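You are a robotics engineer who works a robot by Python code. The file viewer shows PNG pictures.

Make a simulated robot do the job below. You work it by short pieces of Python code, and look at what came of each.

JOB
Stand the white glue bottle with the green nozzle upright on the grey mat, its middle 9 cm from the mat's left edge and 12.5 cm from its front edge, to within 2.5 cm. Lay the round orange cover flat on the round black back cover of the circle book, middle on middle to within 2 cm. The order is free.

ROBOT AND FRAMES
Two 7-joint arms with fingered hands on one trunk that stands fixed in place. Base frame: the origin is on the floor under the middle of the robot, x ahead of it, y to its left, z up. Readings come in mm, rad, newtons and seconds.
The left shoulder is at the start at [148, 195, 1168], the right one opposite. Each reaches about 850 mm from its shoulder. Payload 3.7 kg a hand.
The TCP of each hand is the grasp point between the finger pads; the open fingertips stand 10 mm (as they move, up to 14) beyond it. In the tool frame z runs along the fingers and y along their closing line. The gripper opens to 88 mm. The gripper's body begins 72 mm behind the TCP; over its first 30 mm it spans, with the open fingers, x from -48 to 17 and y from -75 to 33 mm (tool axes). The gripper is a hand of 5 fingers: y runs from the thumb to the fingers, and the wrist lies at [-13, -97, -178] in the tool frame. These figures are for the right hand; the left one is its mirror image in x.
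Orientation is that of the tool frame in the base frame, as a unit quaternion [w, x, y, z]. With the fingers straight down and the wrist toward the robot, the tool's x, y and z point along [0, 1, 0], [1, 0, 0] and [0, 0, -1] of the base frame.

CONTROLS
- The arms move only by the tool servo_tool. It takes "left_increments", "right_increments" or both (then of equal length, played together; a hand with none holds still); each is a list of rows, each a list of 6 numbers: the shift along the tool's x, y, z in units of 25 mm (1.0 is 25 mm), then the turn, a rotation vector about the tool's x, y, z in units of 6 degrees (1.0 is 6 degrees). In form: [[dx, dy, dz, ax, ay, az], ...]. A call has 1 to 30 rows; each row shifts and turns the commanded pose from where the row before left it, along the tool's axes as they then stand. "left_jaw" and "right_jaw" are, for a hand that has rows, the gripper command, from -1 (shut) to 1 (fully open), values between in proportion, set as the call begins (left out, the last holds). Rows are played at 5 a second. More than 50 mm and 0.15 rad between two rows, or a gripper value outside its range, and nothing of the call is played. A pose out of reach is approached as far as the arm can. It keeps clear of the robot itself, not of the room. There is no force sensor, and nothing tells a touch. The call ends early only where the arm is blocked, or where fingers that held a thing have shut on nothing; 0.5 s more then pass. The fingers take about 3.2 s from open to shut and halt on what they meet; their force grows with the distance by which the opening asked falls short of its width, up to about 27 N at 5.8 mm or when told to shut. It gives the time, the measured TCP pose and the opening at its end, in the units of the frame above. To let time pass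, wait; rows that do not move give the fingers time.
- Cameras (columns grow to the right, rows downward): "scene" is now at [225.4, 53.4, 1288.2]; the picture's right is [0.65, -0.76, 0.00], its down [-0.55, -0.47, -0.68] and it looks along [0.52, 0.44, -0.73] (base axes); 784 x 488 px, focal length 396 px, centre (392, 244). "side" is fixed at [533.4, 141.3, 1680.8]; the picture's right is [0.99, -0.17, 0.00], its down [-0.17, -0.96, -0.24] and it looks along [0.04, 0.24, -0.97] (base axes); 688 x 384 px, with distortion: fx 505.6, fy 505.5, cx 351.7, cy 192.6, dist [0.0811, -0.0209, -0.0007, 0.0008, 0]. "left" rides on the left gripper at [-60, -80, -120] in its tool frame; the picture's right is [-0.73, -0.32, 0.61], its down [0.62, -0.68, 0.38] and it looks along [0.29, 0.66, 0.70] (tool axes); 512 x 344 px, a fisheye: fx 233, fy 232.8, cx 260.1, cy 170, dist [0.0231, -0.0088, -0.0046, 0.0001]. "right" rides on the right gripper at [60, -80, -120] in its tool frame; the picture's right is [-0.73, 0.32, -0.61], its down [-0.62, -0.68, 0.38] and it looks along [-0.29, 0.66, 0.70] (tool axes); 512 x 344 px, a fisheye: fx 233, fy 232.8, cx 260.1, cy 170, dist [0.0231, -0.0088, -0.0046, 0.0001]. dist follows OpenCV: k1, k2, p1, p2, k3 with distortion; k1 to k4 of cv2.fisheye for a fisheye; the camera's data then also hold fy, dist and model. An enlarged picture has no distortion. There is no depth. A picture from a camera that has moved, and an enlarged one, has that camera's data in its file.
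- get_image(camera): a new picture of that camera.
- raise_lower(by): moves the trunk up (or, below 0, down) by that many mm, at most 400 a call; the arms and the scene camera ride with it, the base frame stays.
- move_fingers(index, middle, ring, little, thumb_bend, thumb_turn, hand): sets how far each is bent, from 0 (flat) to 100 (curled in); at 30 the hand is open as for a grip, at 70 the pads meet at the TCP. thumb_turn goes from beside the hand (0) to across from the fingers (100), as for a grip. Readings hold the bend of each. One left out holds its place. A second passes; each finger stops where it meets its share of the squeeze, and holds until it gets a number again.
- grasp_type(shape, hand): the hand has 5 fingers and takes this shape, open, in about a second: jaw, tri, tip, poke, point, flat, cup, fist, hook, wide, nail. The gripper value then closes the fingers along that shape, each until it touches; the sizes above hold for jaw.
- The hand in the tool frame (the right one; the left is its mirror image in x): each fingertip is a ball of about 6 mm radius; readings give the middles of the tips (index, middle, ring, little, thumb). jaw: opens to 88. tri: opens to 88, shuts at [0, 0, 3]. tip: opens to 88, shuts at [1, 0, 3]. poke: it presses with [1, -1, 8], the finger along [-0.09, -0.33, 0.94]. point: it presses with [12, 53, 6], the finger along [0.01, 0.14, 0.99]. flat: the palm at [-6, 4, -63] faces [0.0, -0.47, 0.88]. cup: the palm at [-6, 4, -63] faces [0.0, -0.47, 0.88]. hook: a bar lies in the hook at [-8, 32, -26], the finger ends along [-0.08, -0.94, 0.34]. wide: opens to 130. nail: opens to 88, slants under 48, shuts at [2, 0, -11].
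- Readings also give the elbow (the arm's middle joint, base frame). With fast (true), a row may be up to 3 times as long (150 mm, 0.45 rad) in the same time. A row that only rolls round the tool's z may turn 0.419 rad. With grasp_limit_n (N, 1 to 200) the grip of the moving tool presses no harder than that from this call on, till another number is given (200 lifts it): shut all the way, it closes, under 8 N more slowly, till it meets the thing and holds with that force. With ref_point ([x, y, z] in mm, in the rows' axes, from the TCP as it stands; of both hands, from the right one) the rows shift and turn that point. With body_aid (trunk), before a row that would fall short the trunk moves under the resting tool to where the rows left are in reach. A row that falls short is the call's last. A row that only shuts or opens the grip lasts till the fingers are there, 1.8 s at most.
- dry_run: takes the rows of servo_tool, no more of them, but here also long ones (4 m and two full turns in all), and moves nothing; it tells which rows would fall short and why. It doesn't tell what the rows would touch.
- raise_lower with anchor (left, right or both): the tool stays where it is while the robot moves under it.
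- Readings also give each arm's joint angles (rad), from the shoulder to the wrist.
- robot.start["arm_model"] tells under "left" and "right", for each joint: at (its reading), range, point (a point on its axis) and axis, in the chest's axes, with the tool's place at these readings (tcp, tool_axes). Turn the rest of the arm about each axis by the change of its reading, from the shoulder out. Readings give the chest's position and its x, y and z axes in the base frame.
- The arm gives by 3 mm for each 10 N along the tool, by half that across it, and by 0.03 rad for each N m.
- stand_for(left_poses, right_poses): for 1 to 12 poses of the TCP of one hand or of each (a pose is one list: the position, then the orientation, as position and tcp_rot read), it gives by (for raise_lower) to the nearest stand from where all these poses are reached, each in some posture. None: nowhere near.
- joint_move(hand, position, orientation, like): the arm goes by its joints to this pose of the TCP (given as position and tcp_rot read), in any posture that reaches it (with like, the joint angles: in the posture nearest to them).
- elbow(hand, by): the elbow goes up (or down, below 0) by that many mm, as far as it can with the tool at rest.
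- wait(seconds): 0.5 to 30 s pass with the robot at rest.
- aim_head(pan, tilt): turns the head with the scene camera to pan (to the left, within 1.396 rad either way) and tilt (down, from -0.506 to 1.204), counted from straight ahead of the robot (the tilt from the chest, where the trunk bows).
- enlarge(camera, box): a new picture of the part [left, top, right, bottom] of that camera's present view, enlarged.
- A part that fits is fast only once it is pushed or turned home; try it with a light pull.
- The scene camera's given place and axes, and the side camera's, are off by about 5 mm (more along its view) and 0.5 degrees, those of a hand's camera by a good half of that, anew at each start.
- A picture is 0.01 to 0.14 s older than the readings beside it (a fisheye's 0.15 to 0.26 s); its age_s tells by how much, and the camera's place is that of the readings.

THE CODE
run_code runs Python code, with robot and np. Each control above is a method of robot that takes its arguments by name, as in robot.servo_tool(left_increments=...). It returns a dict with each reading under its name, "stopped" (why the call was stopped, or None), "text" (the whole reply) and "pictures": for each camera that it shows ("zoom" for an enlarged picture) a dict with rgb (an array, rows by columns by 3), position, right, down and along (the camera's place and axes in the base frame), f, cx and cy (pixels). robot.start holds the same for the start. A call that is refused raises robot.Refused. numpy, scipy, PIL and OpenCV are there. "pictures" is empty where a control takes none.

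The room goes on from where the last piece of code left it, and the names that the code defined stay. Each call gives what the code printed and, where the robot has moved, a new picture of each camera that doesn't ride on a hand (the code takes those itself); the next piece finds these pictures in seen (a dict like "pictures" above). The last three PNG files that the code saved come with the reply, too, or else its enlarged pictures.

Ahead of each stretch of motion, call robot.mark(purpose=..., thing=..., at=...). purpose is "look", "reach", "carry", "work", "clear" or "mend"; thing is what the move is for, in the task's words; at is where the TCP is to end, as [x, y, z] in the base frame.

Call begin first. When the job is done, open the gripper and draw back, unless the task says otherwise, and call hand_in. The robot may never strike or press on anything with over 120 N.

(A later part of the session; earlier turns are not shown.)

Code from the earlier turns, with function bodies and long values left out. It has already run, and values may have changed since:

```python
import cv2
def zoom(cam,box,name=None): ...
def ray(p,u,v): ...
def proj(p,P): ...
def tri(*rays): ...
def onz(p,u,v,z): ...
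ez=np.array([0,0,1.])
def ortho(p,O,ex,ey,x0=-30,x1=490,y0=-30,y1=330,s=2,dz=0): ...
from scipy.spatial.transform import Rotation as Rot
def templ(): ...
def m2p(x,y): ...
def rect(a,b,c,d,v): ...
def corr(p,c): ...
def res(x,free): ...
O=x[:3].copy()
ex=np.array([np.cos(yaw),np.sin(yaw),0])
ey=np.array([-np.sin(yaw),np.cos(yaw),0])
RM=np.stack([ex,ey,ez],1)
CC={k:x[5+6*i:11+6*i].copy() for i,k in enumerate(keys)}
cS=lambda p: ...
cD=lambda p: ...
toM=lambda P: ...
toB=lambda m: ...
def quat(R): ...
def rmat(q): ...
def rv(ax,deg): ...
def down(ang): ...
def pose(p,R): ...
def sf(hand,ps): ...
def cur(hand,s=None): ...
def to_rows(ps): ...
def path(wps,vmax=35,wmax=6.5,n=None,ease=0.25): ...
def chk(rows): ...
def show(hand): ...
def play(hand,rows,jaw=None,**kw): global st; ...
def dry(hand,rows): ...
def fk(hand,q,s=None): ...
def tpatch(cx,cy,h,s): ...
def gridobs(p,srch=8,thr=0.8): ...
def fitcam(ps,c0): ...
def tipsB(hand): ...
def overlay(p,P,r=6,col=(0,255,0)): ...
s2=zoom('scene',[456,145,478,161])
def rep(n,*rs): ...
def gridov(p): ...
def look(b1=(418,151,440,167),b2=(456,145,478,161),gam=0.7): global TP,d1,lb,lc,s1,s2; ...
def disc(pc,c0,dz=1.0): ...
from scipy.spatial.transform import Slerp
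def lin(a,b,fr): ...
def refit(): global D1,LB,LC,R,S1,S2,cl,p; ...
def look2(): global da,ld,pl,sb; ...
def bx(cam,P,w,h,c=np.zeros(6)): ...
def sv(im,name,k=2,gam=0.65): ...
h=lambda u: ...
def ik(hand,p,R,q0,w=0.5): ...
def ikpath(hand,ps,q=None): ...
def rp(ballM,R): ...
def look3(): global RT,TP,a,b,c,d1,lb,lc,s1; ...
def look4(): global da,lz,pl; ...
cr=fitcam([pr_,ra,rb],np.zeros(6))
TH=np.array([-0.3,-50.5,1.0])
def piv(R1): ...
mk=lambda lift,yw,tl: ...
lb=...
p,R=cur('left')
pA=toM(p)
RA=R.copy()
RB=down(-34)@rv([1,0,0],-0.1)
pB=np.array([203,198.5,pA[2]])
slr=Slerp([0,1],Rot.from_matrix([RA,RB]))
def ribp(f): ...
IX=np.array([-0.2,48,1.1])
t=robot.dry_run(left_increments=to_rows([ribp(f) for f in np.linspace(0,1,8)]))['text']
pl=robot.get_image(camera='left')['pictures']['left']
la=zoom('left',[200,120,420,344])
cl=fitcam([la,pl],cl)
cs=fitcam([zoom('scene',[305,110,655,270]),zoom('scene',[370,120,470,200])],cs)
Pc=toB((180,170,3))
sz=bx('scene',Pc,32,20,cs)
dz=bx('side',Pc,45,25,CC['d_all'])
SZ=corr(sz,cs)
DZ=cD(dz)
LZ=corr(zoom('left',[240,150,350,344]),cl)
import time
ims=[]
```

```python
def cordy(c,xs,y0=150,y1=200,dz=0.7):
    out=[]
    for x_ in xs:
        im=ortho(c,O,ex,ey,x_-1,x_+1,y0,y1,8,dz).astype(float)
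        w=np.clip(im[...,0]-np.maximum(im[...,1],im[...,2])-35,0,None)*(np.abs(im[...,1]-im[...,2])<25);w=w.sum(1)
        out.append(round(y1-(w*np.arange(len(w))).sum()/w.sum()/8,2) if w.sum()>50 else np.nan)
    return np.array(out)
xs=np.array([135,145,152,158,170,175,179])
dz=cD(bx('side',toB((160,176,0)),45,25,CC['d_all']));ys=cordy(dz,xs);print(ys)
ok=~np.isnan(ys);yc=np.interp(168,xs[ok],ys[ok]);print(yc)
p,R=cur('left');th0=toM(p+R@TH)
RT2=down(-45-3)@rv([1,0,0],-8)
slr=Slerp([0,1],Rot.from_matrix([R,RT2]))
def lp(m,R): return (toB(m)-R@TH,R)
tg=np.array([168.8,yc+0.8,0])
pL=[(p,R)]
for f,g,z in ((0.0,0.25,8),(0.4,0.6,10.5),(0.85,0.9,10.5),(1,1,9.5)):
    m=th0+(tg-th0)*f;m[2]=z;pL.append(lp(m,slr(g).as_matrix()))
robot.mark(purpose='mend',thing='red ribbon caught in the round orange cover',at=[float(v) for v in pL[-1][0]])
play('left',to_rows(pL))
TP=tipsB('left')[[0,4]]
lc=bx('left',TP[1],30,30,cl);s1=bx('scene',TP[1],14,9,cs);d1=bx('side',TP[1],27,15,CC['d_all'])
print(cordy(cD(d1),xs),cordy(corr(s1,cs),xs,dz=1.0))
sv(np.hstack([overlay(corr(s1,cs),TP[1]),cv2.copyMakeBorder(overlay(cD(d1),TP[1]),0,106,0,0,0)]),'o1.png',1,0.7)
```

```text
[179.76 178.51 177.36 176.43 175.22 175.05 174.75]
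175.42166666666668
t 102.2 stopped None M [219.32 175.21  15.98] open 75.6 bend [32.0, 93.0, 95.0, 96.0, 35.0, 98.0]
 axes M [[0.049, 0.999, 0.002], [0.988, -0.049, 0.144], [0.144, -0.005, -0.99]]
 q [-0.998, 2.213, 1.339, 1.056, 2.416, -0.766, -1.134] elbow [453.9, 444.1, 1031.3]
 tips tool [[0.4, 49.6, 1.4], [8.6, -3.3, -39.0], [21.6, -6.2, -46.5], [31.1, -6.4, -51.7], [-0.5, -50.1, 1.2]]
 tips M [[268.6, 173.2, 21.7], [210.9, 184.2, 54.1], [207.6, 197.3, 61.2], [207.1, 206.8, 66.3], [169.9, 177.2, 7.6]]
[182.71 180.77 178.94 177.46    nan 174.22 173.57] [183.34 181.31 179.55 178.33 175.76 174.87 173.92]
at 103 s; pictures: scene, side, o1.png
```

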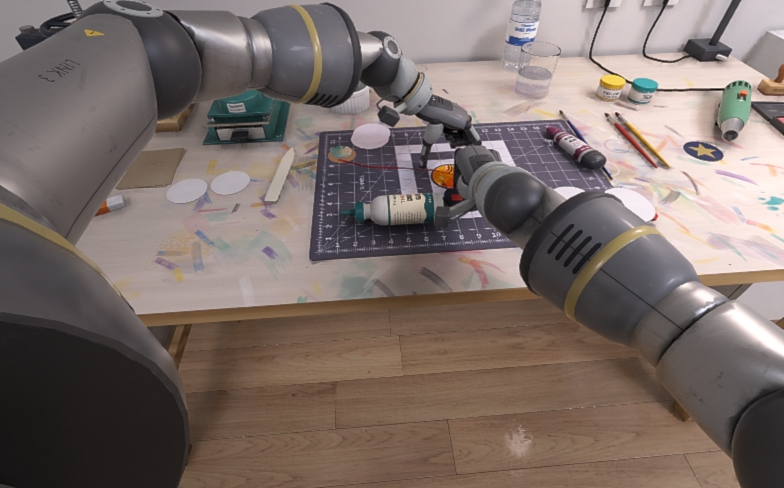

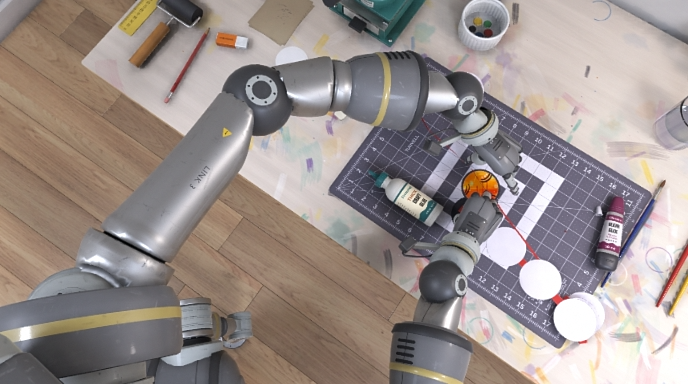

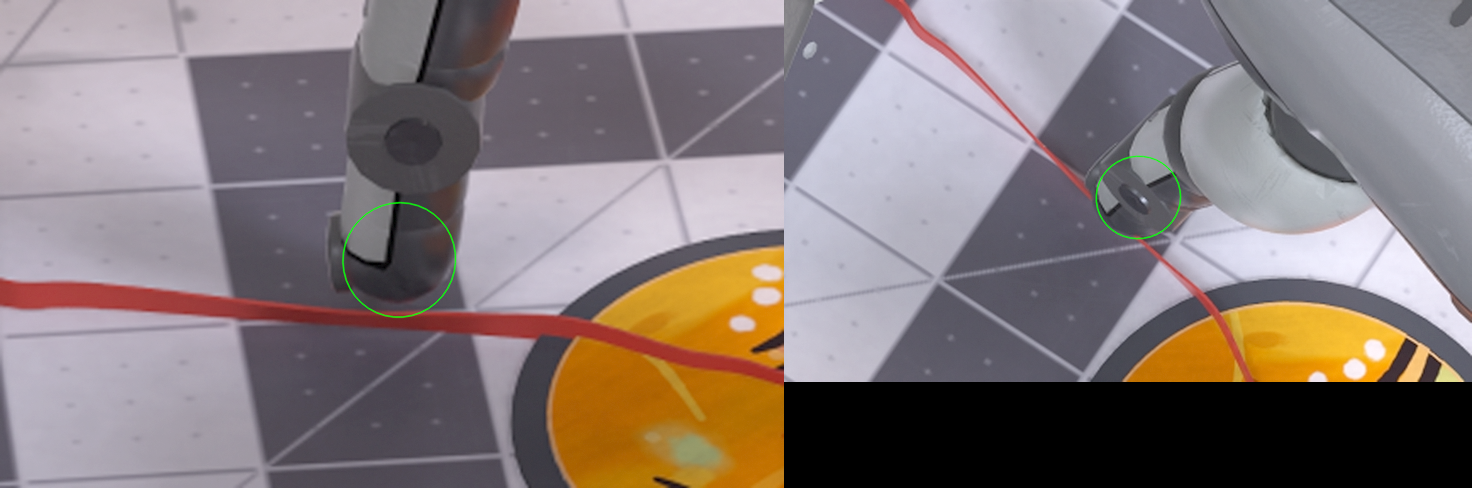

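```python
p,R=cur('left');X=rep('thumb',ray(corr(s1,cs),394,245),ray(cD(d1),356,197))
ys=cordy(cD(bx('side',toB((160,176,0)),27,15,CC['d_all'])),xs,dz=1.2);ok=~np.isnan(ys);m=toM(X);dy=np.interp(m[0],xs[ok],ys[ok])-m[1];print(ys,dy)
pL=[(p,R)]+[(p+RM@np.array([0,dy*0.8*f,-z]),R) for f,z in ((1,1.2),(1,3.2),(1,4.8))]
play('left',to_rows(pL))
def lookth():
    global TP,s1,d1,lc
    TP=tipsB('left')[[0,4]]
    s1=bx('scene',TP[1],14,9,cs);d1=bx('side',TP[1],27,15,CC['d_all'])
    sv(np.hstack([s1['rgb'],cv2.copyMakeBorder(overlay(cD(d1),TP[1]),0,106,0,0,0)]),'o3.png',1,0.7)
lookth();print(cordy(cD(d1),xs),cordy(corr(s1,cs),xs,dz=1.0))
```

```text
thumb [169.72 176.71   9.64] tool [ -0.95 -50.01  -0.87] [0.4 0.4]
[181.19 179.88 178.67 177.76    nan 175.95 175.68] -0.19415123134183432
t 106.3 stopped None M [218.19 175.35  12.38] open 75.7 bend [32.0, 93.0, 95.0, 96.0, 35.0, 98.0]
 axes M [[0.051, 0.999, 0.0], [0.988, -0.051, 0.143], [0.143, -0.007, -0.99]]
 q [-1.007, 2.215, 1.34, 1.049, 2.419, -0.764, -1.141] elbow [453.4, 445.5, 1027.8]
 tips tool [[0.4, 49.6, 1.4], [8.6, -3.3, -39.0], [21.6, -6.2, -46.5], [31.1, -6.4, -51.7], [-0.5, -50.1, 1.2]]
 tips M [[267.4, 173.2, 18.1], [209.8, 184.4, 50.5], [206.5, 197.6, 57.5], [206.0, 207.1, 62.6], [168.8, 177.4, 4.0]]
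[179.49 178.16 177.19 176.38    nan 173.87 174.46] [180.   177.54 176.39 175.42 172.15 173.88 174.38]
at 107 s; pictures: scene, side, o3.png
```

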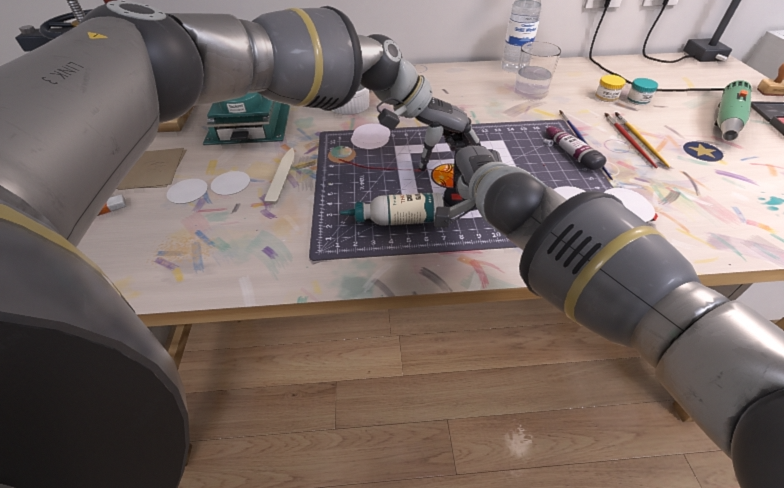

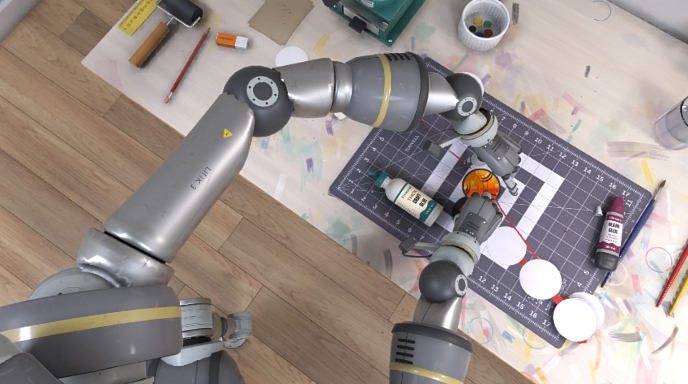

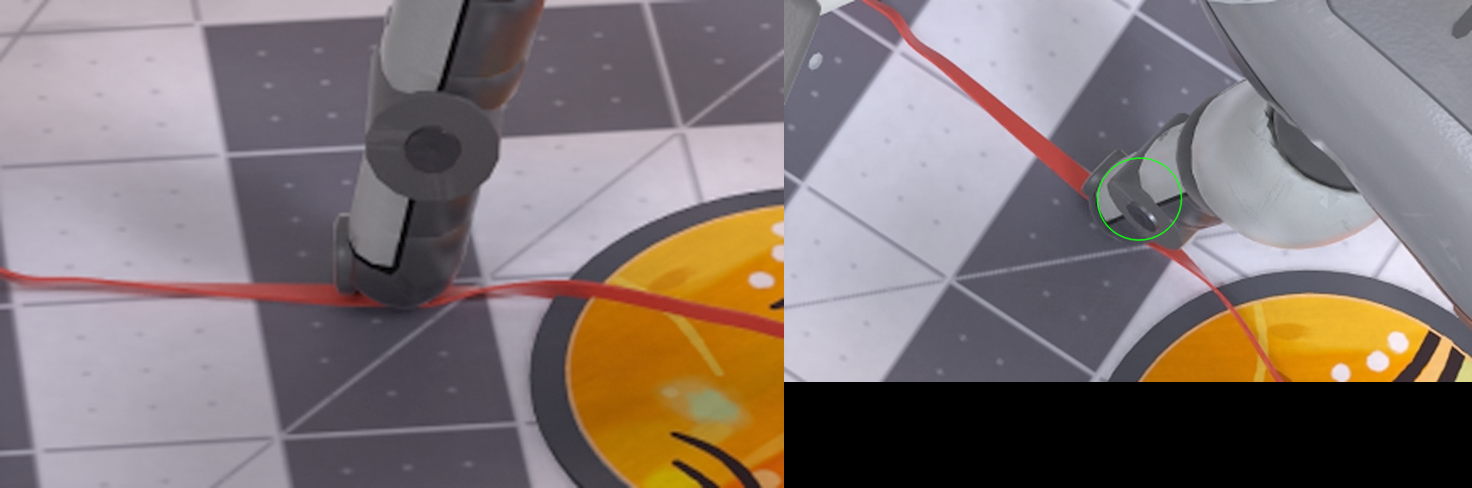

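```python
p,R=cur('left');dv=RM@np.array([-0.97,0.24,0])
robot.mark(purpose='mend',thing='red ribbon caught in the round orange cover',at=[float(v) for v in p+dv*20])
pL=[(p,R)]+[(p+dv*d_+[0,0,-0.4],R) for d_ in (2,5,9,13,17,20)]
play('left',to_rows(pL))
look4();lookth()
```

```text
t 108.5 stopped None M [200.44 179.8   11.78] open 73.6 bend [32.0, 93.0, 95.0, 96.0, 38.0, 100.0]
 axes M [[0.053, 0.999, -0.002], [0.988, -0.052, 0.145], [0.144, -0.01, -0.989]]
 q [-1.012, 2.176, 1.347, 1.059, 2.426, -0.784, -1.171] elbow [441.0, 450.6, 1024.6]
 tips tool [[0.4, 49.6, 1.4], [8.6, -3.3, -39.0], [21.6, -6.2, -46.5], [31.1, -6.4, -51.7], [-1.1, -49.5, 0.7]]
 tips M [[249.7, 177.6, 17.6], [192.0, 188.9, 49.9], [188.8, 202.1, 56.9], [188.3, 211.7, 62.0], [151.6, 181.3, 3.9]]
at 111 s; pictures: scene, side, o1.png, o2.png, o3.png
```

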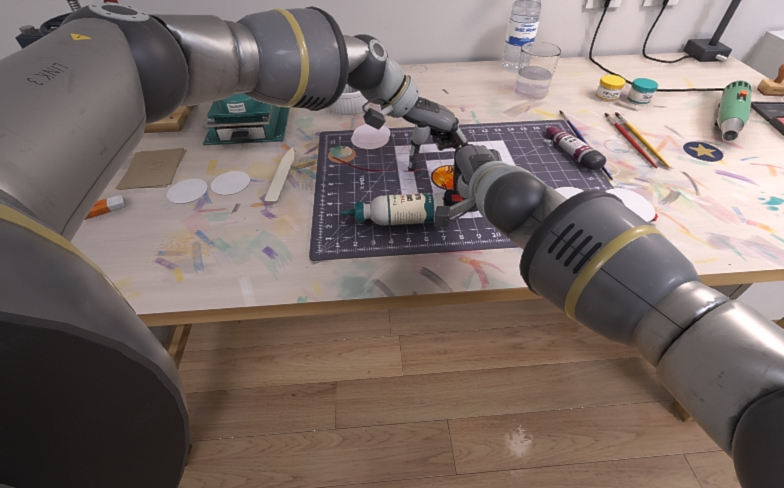

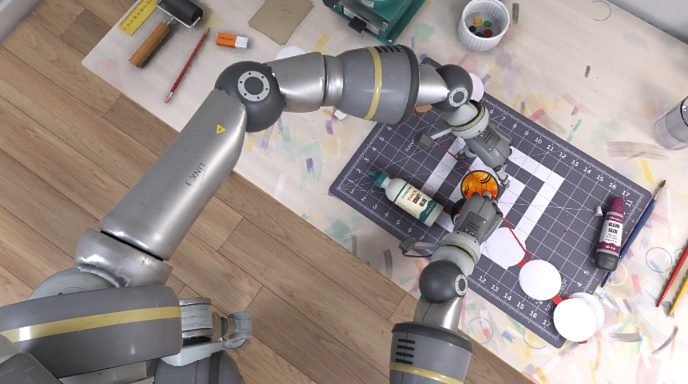

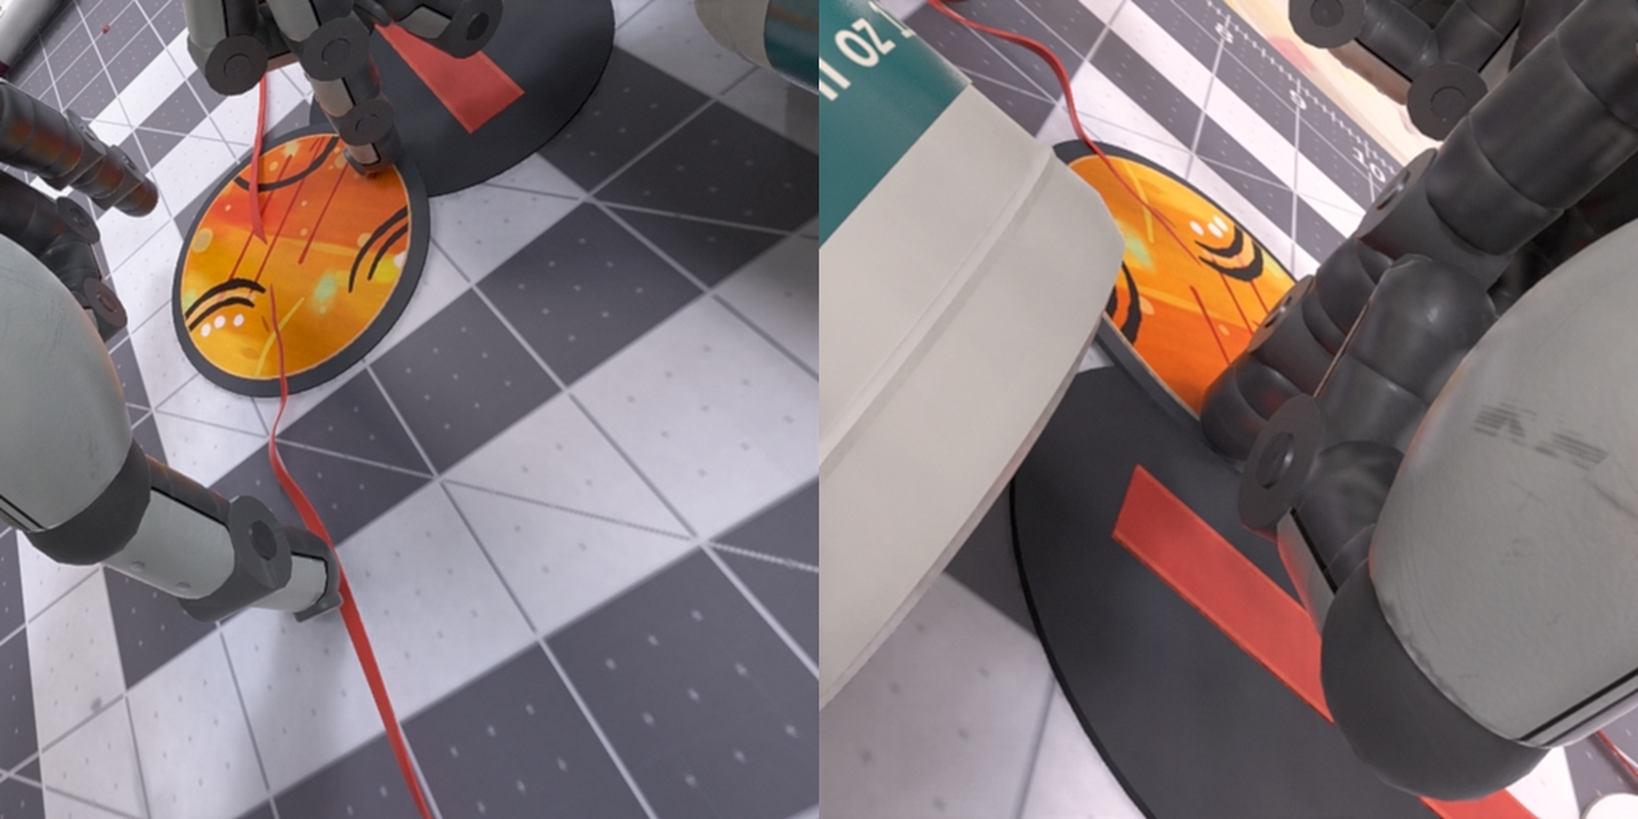

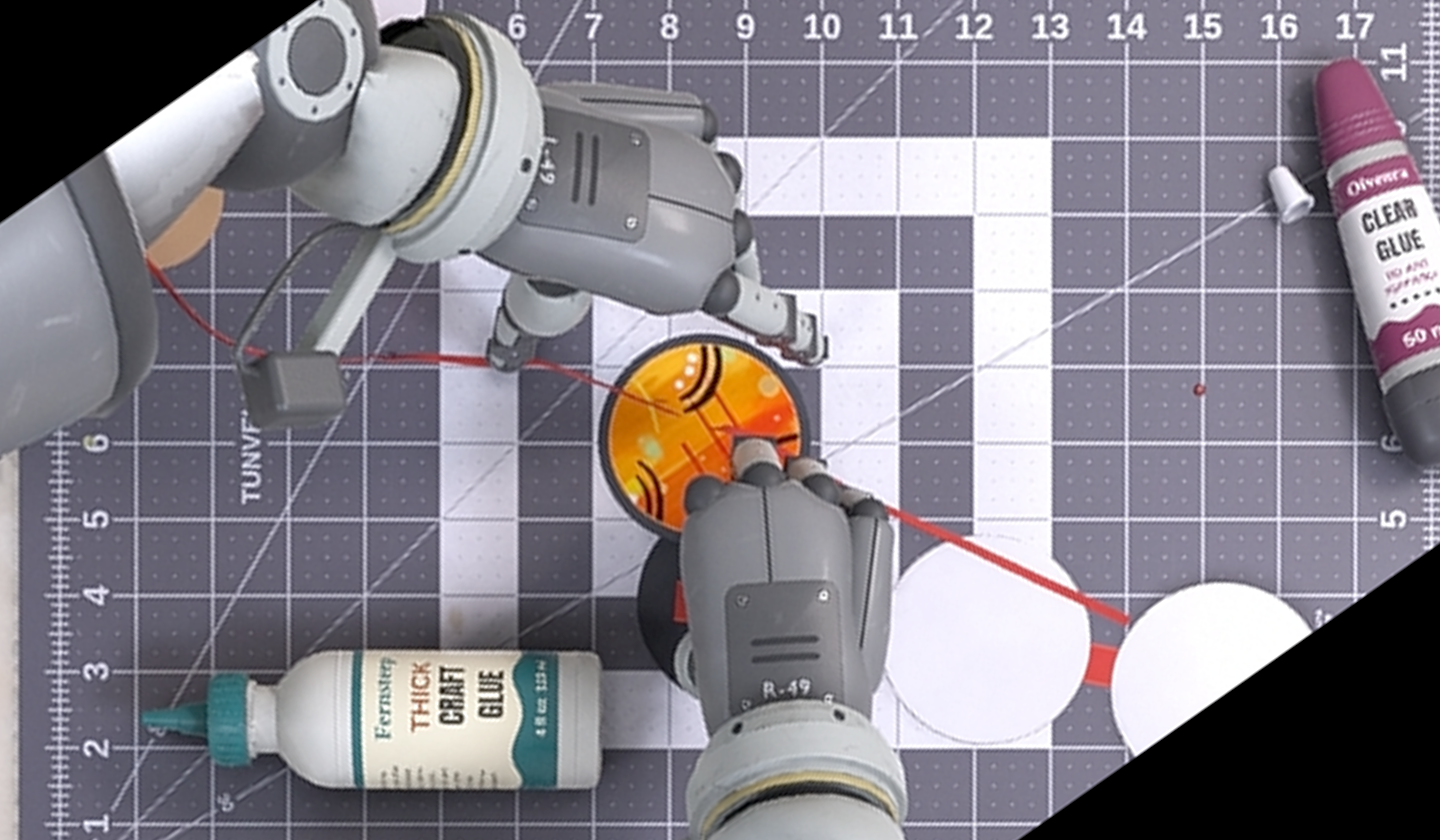

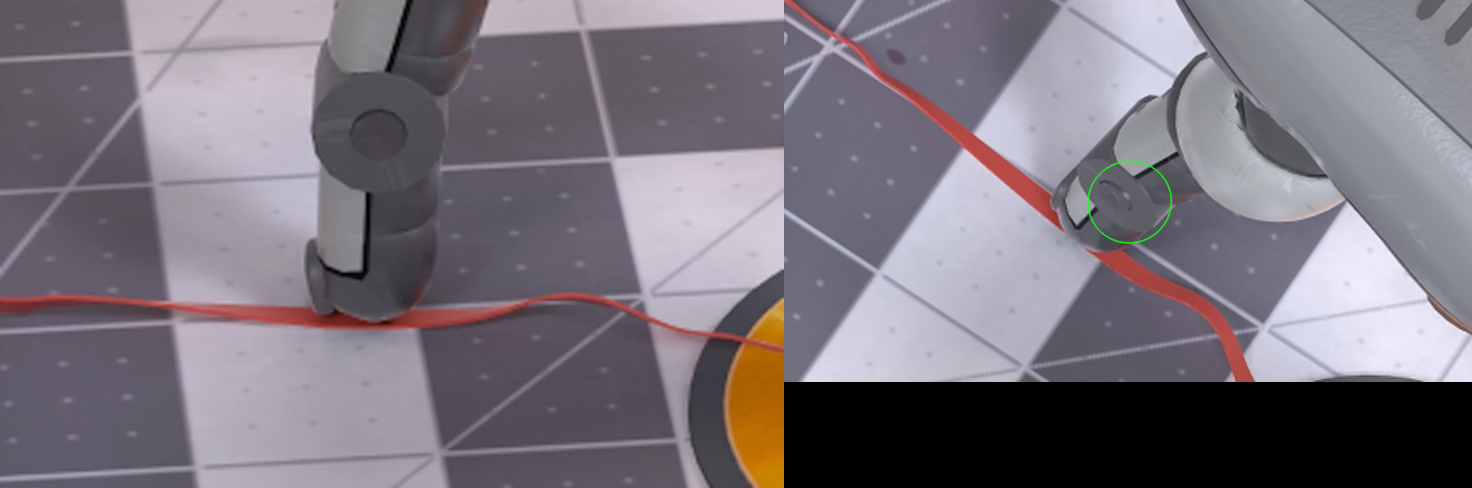

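```python
p,R=cur('left');dv=RM@np.array([-0.97,0.24,0])
robot.mark(purpose='mend',thing='red ribbon caught in the round orange cover',at=[float(v) for v in p+dv*38])
pL=[(p,R)]+[(p+dv*d_+[0,0,-0.2],R) for d_ in (2,6,11,17,23,29,34,38)]
play('left',to_rows(pL))
look4();lookth()
```

```text
t 113.8 stopped None M [163.32 188.5   11.98] open 73.1 bend [32.0, 93.0, 95.0, 96.0, 38.0, 97.0]
 axes M [[0.051, 0.999, -0.001], [0.989, -0.051, 0.141], [0.141, -0.008, -0.99]]
 q [-1.026, 2.107, 1.361, 1.066, 2.447, -0.824, -1.23] elbow [425.4, 468.7, 1030.0]
 tips tool [[0.4, 49.6, 1.4], [8.6, -3.3, -39.0], [21.6, -6.2, -46.5], [31.1, -6.4, -51.7], [-0.9, -51.1, -0.2]]
 tips M [[212.6, 186.4, 17.6], [155.0, 197.6, 50.1], [151.8, 210.8, 57.1], [151.3, 220.3, 62.2], [112.7, 190.2, 5.0]]
at 116 s; pictures: scene, side, o1.png, o2.png, o3.png
```

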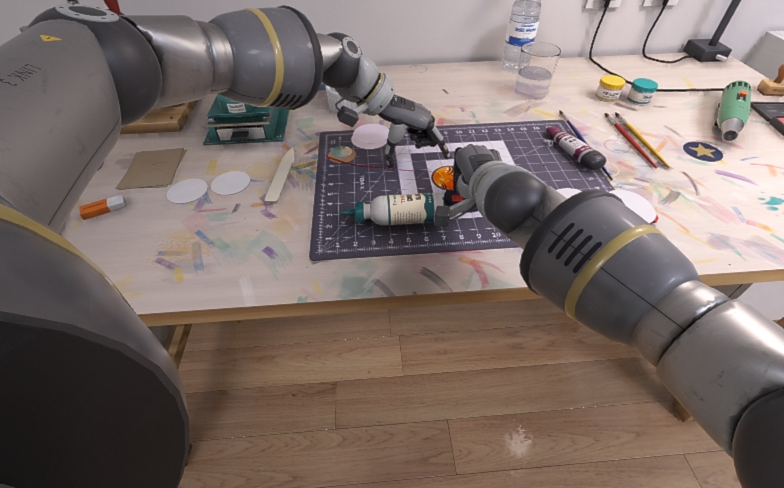

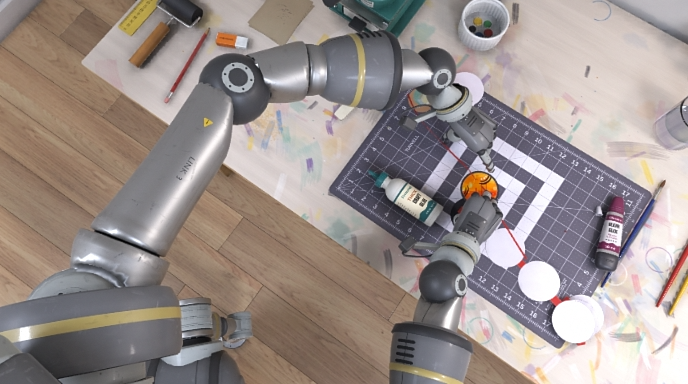

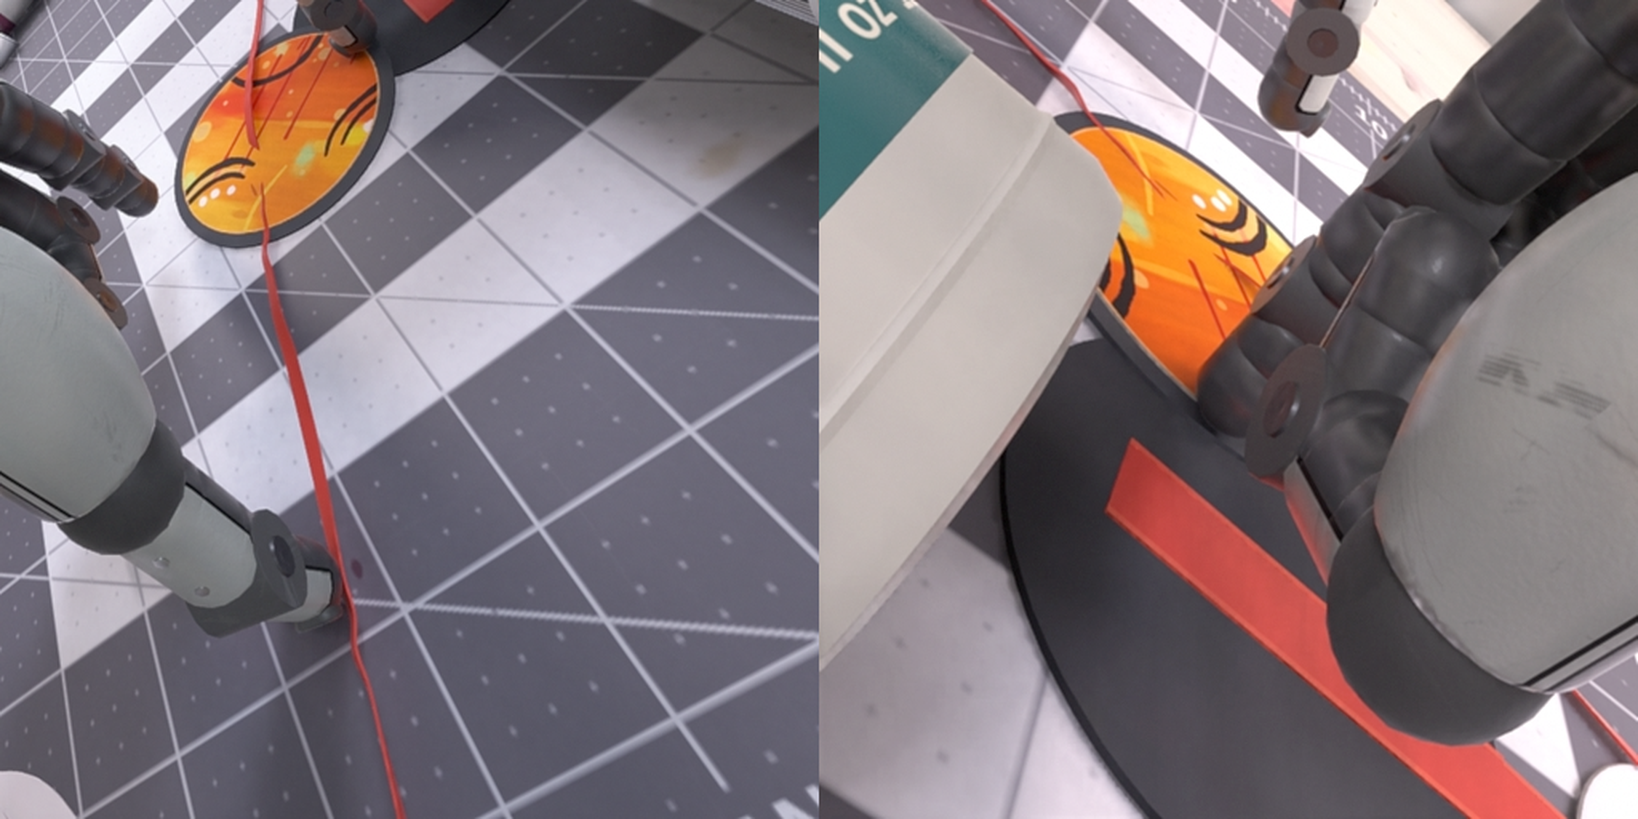

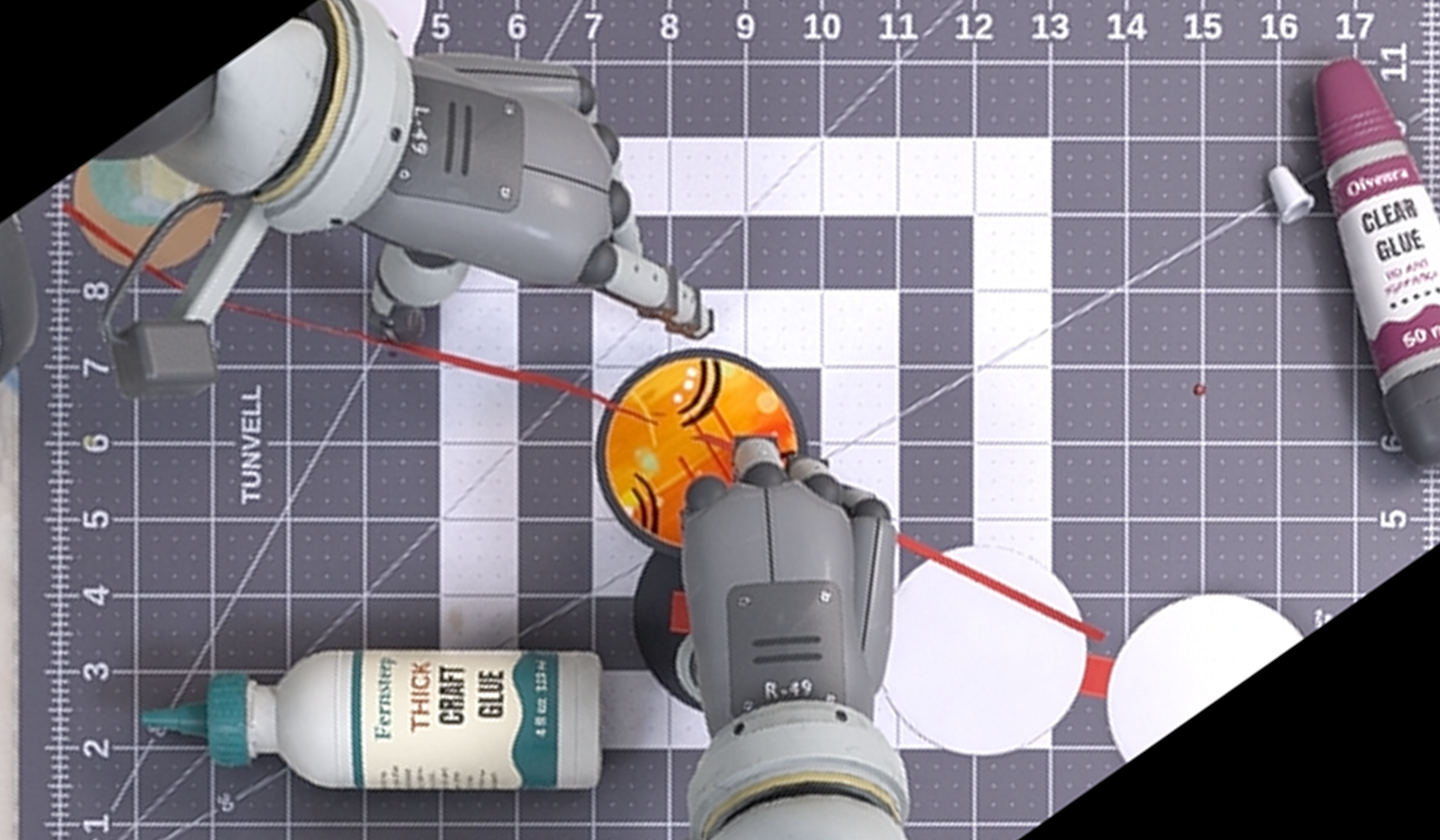

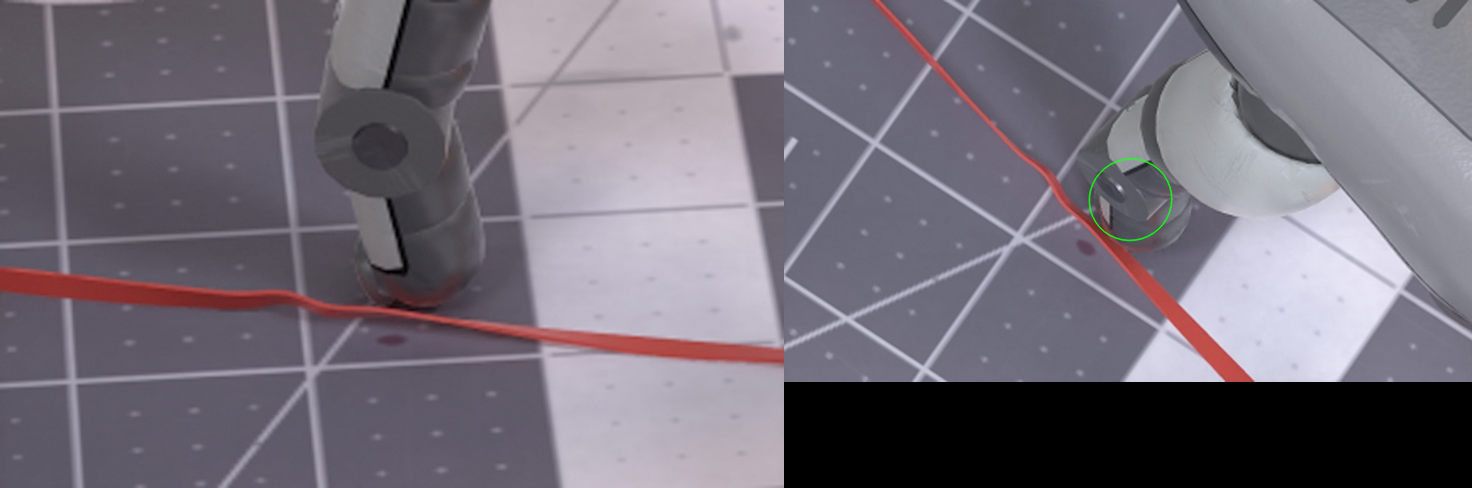

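```python
IX=np.array([0.0,48.8,1.4])
xs=np.array([135,145,152,158,163,170,175])
ys=cordy(cD(bx('side',toB((160,172,0)),27,15,CC['d_all'])),xs,dz=1.0);print(ys)
ok=~np.isnan(ys);yc=np.interp(165,xs[ok],ys[ok])
p,R=cur('left');i0=toM(p+R@IX)
RI=down(-45-12)@rv([1,0,0],8)
print(RM.T@RI[:,1])
```

```text
[180.27 178.12 176.75 175.82 175.3  173.92 172.58]
[ 0.97 -0.21 -0.14]
at 119 s; pictures: 481_zoom.png
```

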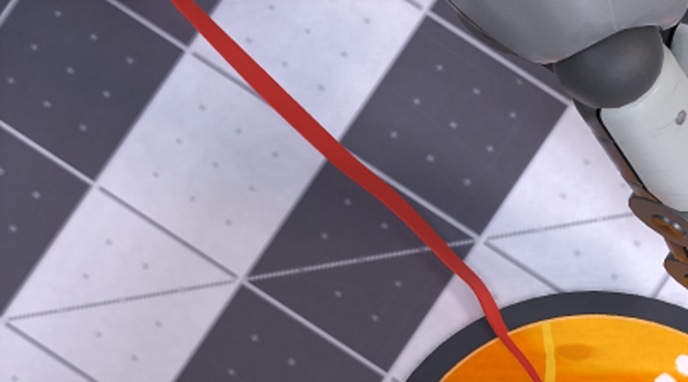

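```python
xs=np.array([125,130,135,145,155,160,165])
ys=cordy(cD(bx('side',toB((146,176,0)),27,15,CC['d_all'])),xs,dz=0.7);ok=~np.isnan(ys);yc=np.interp(146,xs[ok],ys[ok]);print(ys)
def ip(m,R): return (toB(m)-R@IX,R)
slr=Slerp([0,1],Rot.from_matrix([R,RI]));tg=np.array([146.8,yc+1.2,0])
pL=[(p,R)]
for f,g,z in ((0.02,0.15,19),(0.15,0.35,19),(0.4,0.6,17),(0.68,0.8,14),(0.9,0.95,11),(1,1,9)):
    m=i0+(tg-i0)*f;m[2]=z;pL.append(ip(m,slr(g).as_matrix()))
robot.mark(purpose='mend',thing='red ribbon caught in the round orange cover',at=[float(v) for v in pL[-1][0]])
play('left',to_rows(pL))
def lookix():
    global TP,s2,d1,lb
    TP=tipsB('left')[[0,4]]
    s2=bx('scene',TP[0],14,9,cs);d1=bx('side',TP[0],27,15,CC['d_all'])
    sv(np.hstack([overlay(corr(s2,cs),TP[0]),cv2.copyMakeBorder(overlay(cD(d1),TP[0]),0,106,0,0,0)]),'o3.png',1,0.7)
lookix();print(cordy(cD(d1),xs),cordy(corr(s2,cs),xs))
lb=bx('left',TP[0],30,30,cl);sv(overlay(gridov(corr(lb,cl)),TP[0]),'o2.png',1.5,0.7)
```

```text
[182.06 180.82 179.62 177.28 175.19 174.54 173.81]
t 123.0 stopped None M [ 97.2  190.69  15.28] open 80.7 bend [32.0, 93.0, 95.0, 96.0, 30.0, 97.0]
 axes M [[0.209, 0.978, 0.004], [0.968, -0.206, -0.14], [-0.136, 0.033, -0.99]]
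 q [-0.883, 2.087, 1.222, 1.072, 2.232, -1.045, -1.206] elbow [425.2, 471.2, 1051.4]
 tips tool [[0.4, 49.6, 1.4], [8.6, -3.3, -39.0], [21.6, -6.2, -46.5], [31.1, -6.4, -51.7], [0.4, -49.7, 0.9]]
 tips M [[145.1, 180.9, 6.9], [101.1, 198.5, 54.4], [102.0, 211.5, 62.3], [104.5, 220.7, 67.5], [49.0, 201.4, 21.4]]
[181.79 180.47 179.11 175.19 174.57 173.88 173.14] [181.65 180.   178.41 175.92 174.21 174.35 174.45]
at 124 s; pictures: scene, side, o3.png, o2.png
```

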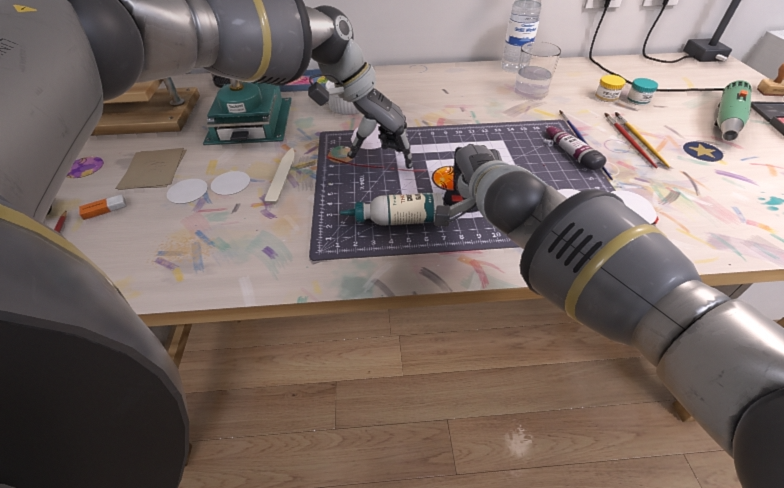

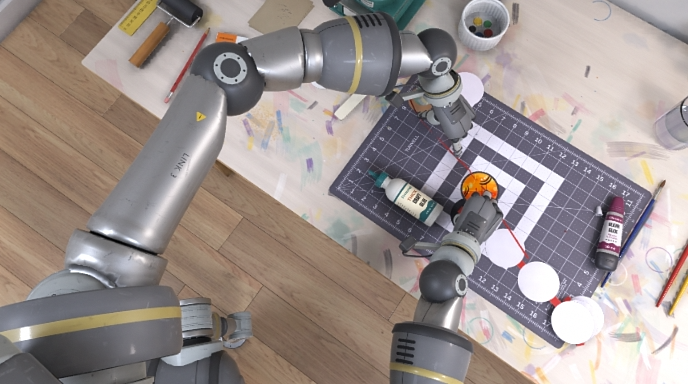

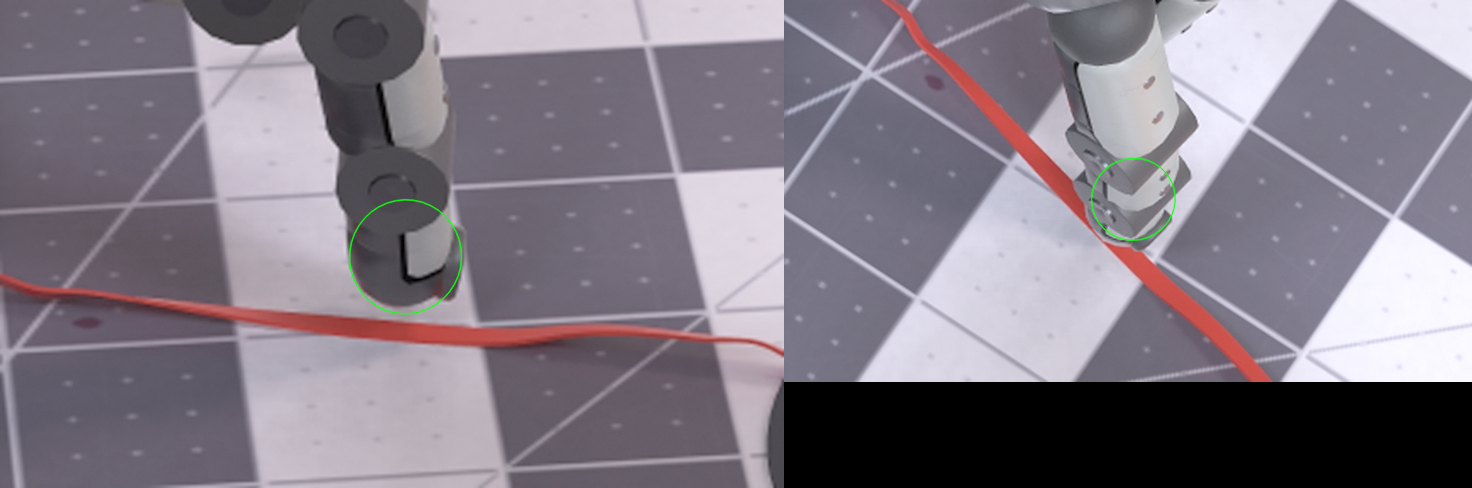

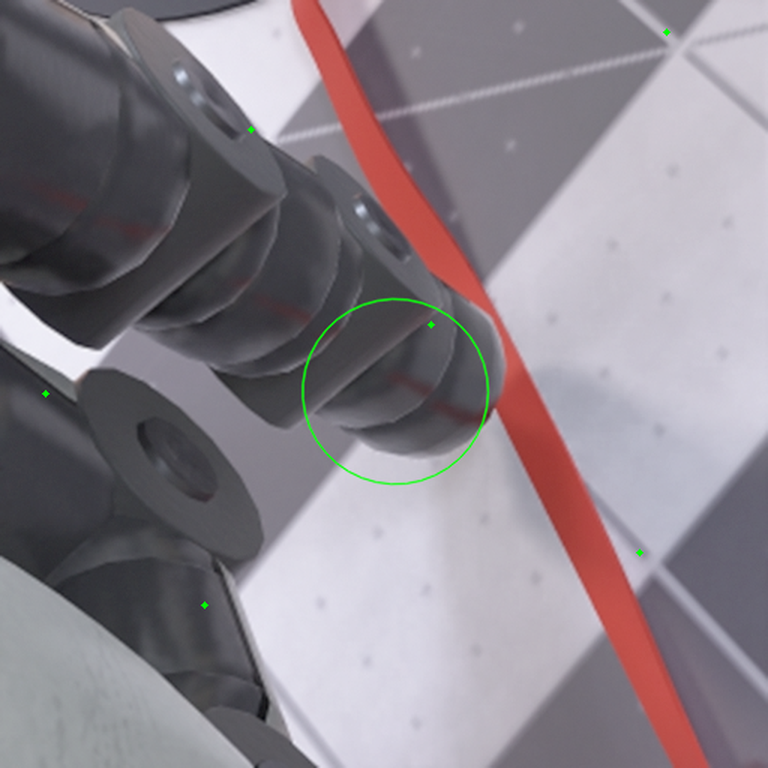

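```python
p,R=cur('left');X=rep('index',ray(corr(s2,cs),402,251),ray(cD(d1),346,204));m=toM(X)
xs=np.array([130,136,154,160])
ys=cordy(cD(bx('side',toB((146,176,0)),27,15,CC['d_all'])),xs,dz=0.7);ok=~np.isnan(ys);dy=np.interp(m[0],xs[ok],ys[ok])-0.3-m[1];print(ys,dy)
pL=[(p,R)]+[(p+RM@np.array([0,dy*f,-z]),R) for f,z in ((0.7,0),(1,0.8),(1,2.6),(1,4.4))]
play('left',to_rows(pL))
lookix();print(cordy(cD(d1),xs),cordy(corr(s2,cs),xs))
lb=bx('left',TP[0],30,30,cl);sv(lb['rgb'],'o2.png',1.5,0.7)
```

```text
index [144.9  179.41   8.72] tool [-1.09 49.43 -0.38] [0.3 0.3]
[180.73 179.06 175.13 174.26] -2.5889342654596703
t 128.0 stopped None M [ 98.83 185.81  10.98] open 80.7 bend [32.0, 93.0, 95.0, 96.0, 30.0, 97.0]
 axes M [[0.209, 0.978, 0.004], [0.968, -0.206, -0.14], [-0.136, 0.033, -0.99]]
 q [-0.888, 2.084, 1.218, 1.086, 2.231, -1.031, -1.199] elbow [419.6, 471.5, 1051.3]
 tips tool [[0.4, 49.6, 1.4], [8.6, -3.3, -39.0], [21.6, -6.2, -46.5], [31.1, -6.4, -51.7], [0.4, -49.7, 0.9]]
 tips M [[146.8, 176.0, 2.6], [102.7, 193.6, 50.1], [103.7, 206.7, 58.0], [106.2, 215.8, 63.2], [50.7, 196.5, 17.1]]
[181.37 178.8  176.69 176.05] [180.93 179.6  176.15 176.56]
at 129 s; pictures: scene, side, o3.png, o2.png
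```

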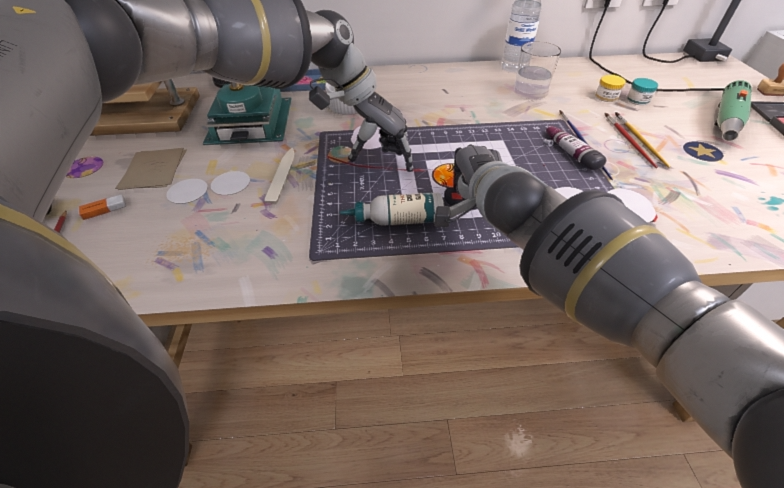

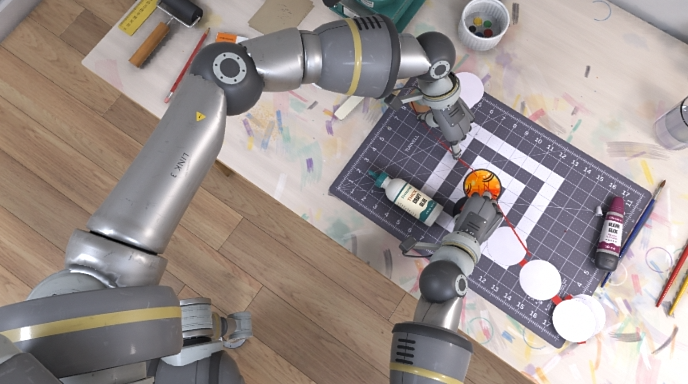

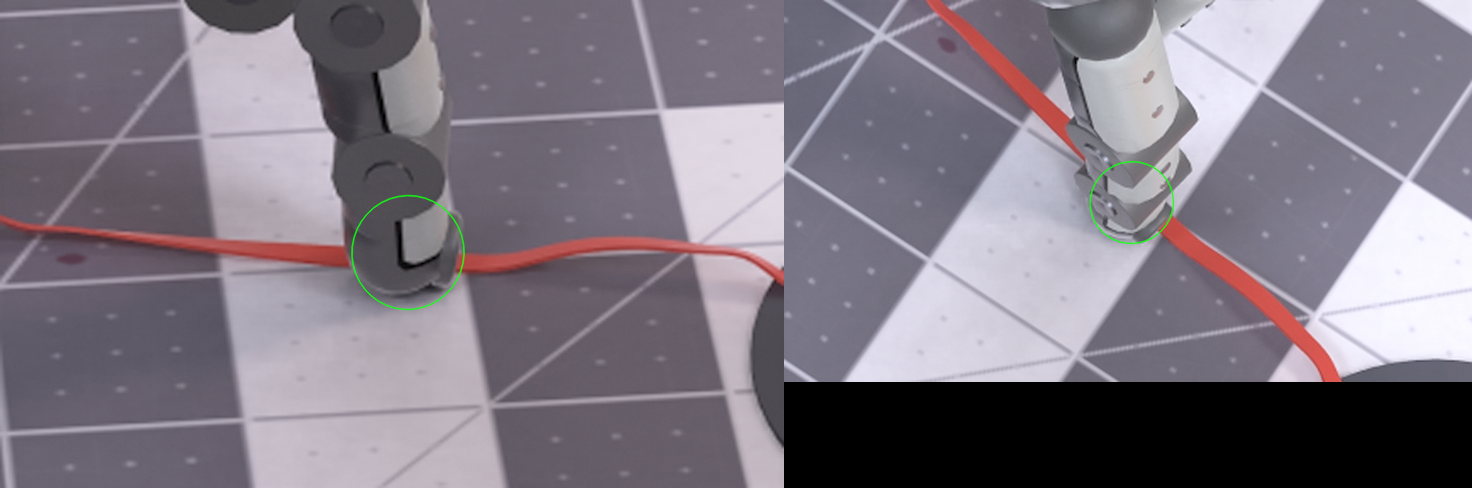

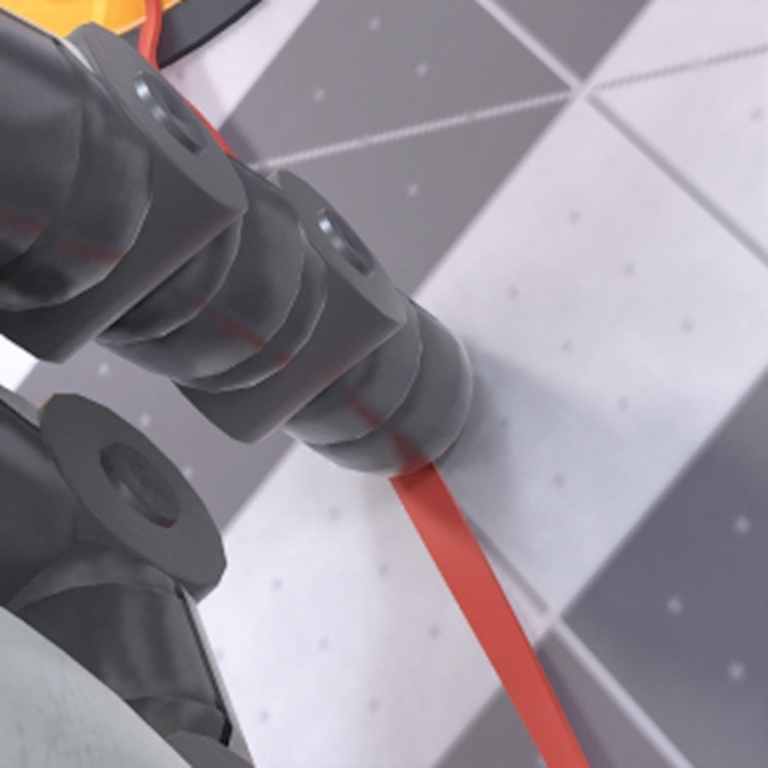

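```python
print(disc(cD(bx('side',toB((214,155,0)),45,25,CC['d_all'])),(216,156),1.2))
p,R=cur('left');dv=RM@np.array([-0.975,0.22,0]);nv=RM@np.array([0.22,0.975,0])
robot.mark(purpose='mend',thing='red ribbon caught in the round orange cover',at=[float(v) for v in p+dv*16])
pL=[(p,R)]+[(p+dv*d_+nv*l_,R) for d_,l_ in ((1,1.5),(4,2.8),(8,3),(12,3),(16,3))]
play('left',to_rows(pL))
look4();lookix()
print(disc(cD(bx('side',toB((214,155,0)),45,25,CC['d_all'])),(215,155),1.2))
sv(bx('scene',toB((185,160,3)),36,22,cs)['rgb'],'o1.png',1.6,0.8)
```

```text
(array([217.83, 165.  ,  31.89]), 44)
t 132.7 stopped None M [ 85.39 192.74  12.78] open 77.0 bend [37.0, 93.0, 95.0, 96.0, 33.0, 97.0]
 axes M [[0.209, 0.978, 0.002], [0.969, -0.207, -0.135], [-0.131, 0.03, -0.991]]
 q [-0.894, 2.066, 1.225, 1.063, 2.25, -1.052, -1.241] elbow [419.0, 470.8, 1050.9]
 tips tool [[-0.2, 41.6, 3.9], [8.6, -3.3, -39.0], [21.6, -6.2, -46.5], [31.1, -6.4, -51.7], [0.4, -49.7, 0.9]]
 tips M [[125.2, 184.1, 3.3], [89.1, 200.6, 51.9], [90.0, 213.7, 59.7], [92.5, 222.9, 64.9], [37.2, 203.4, 18.6]]
(array([211.8 , 165.29,  31.9 ]), 45)
at 136 s; pictures: scene, side, o2.png, o3.png, o1.png
```

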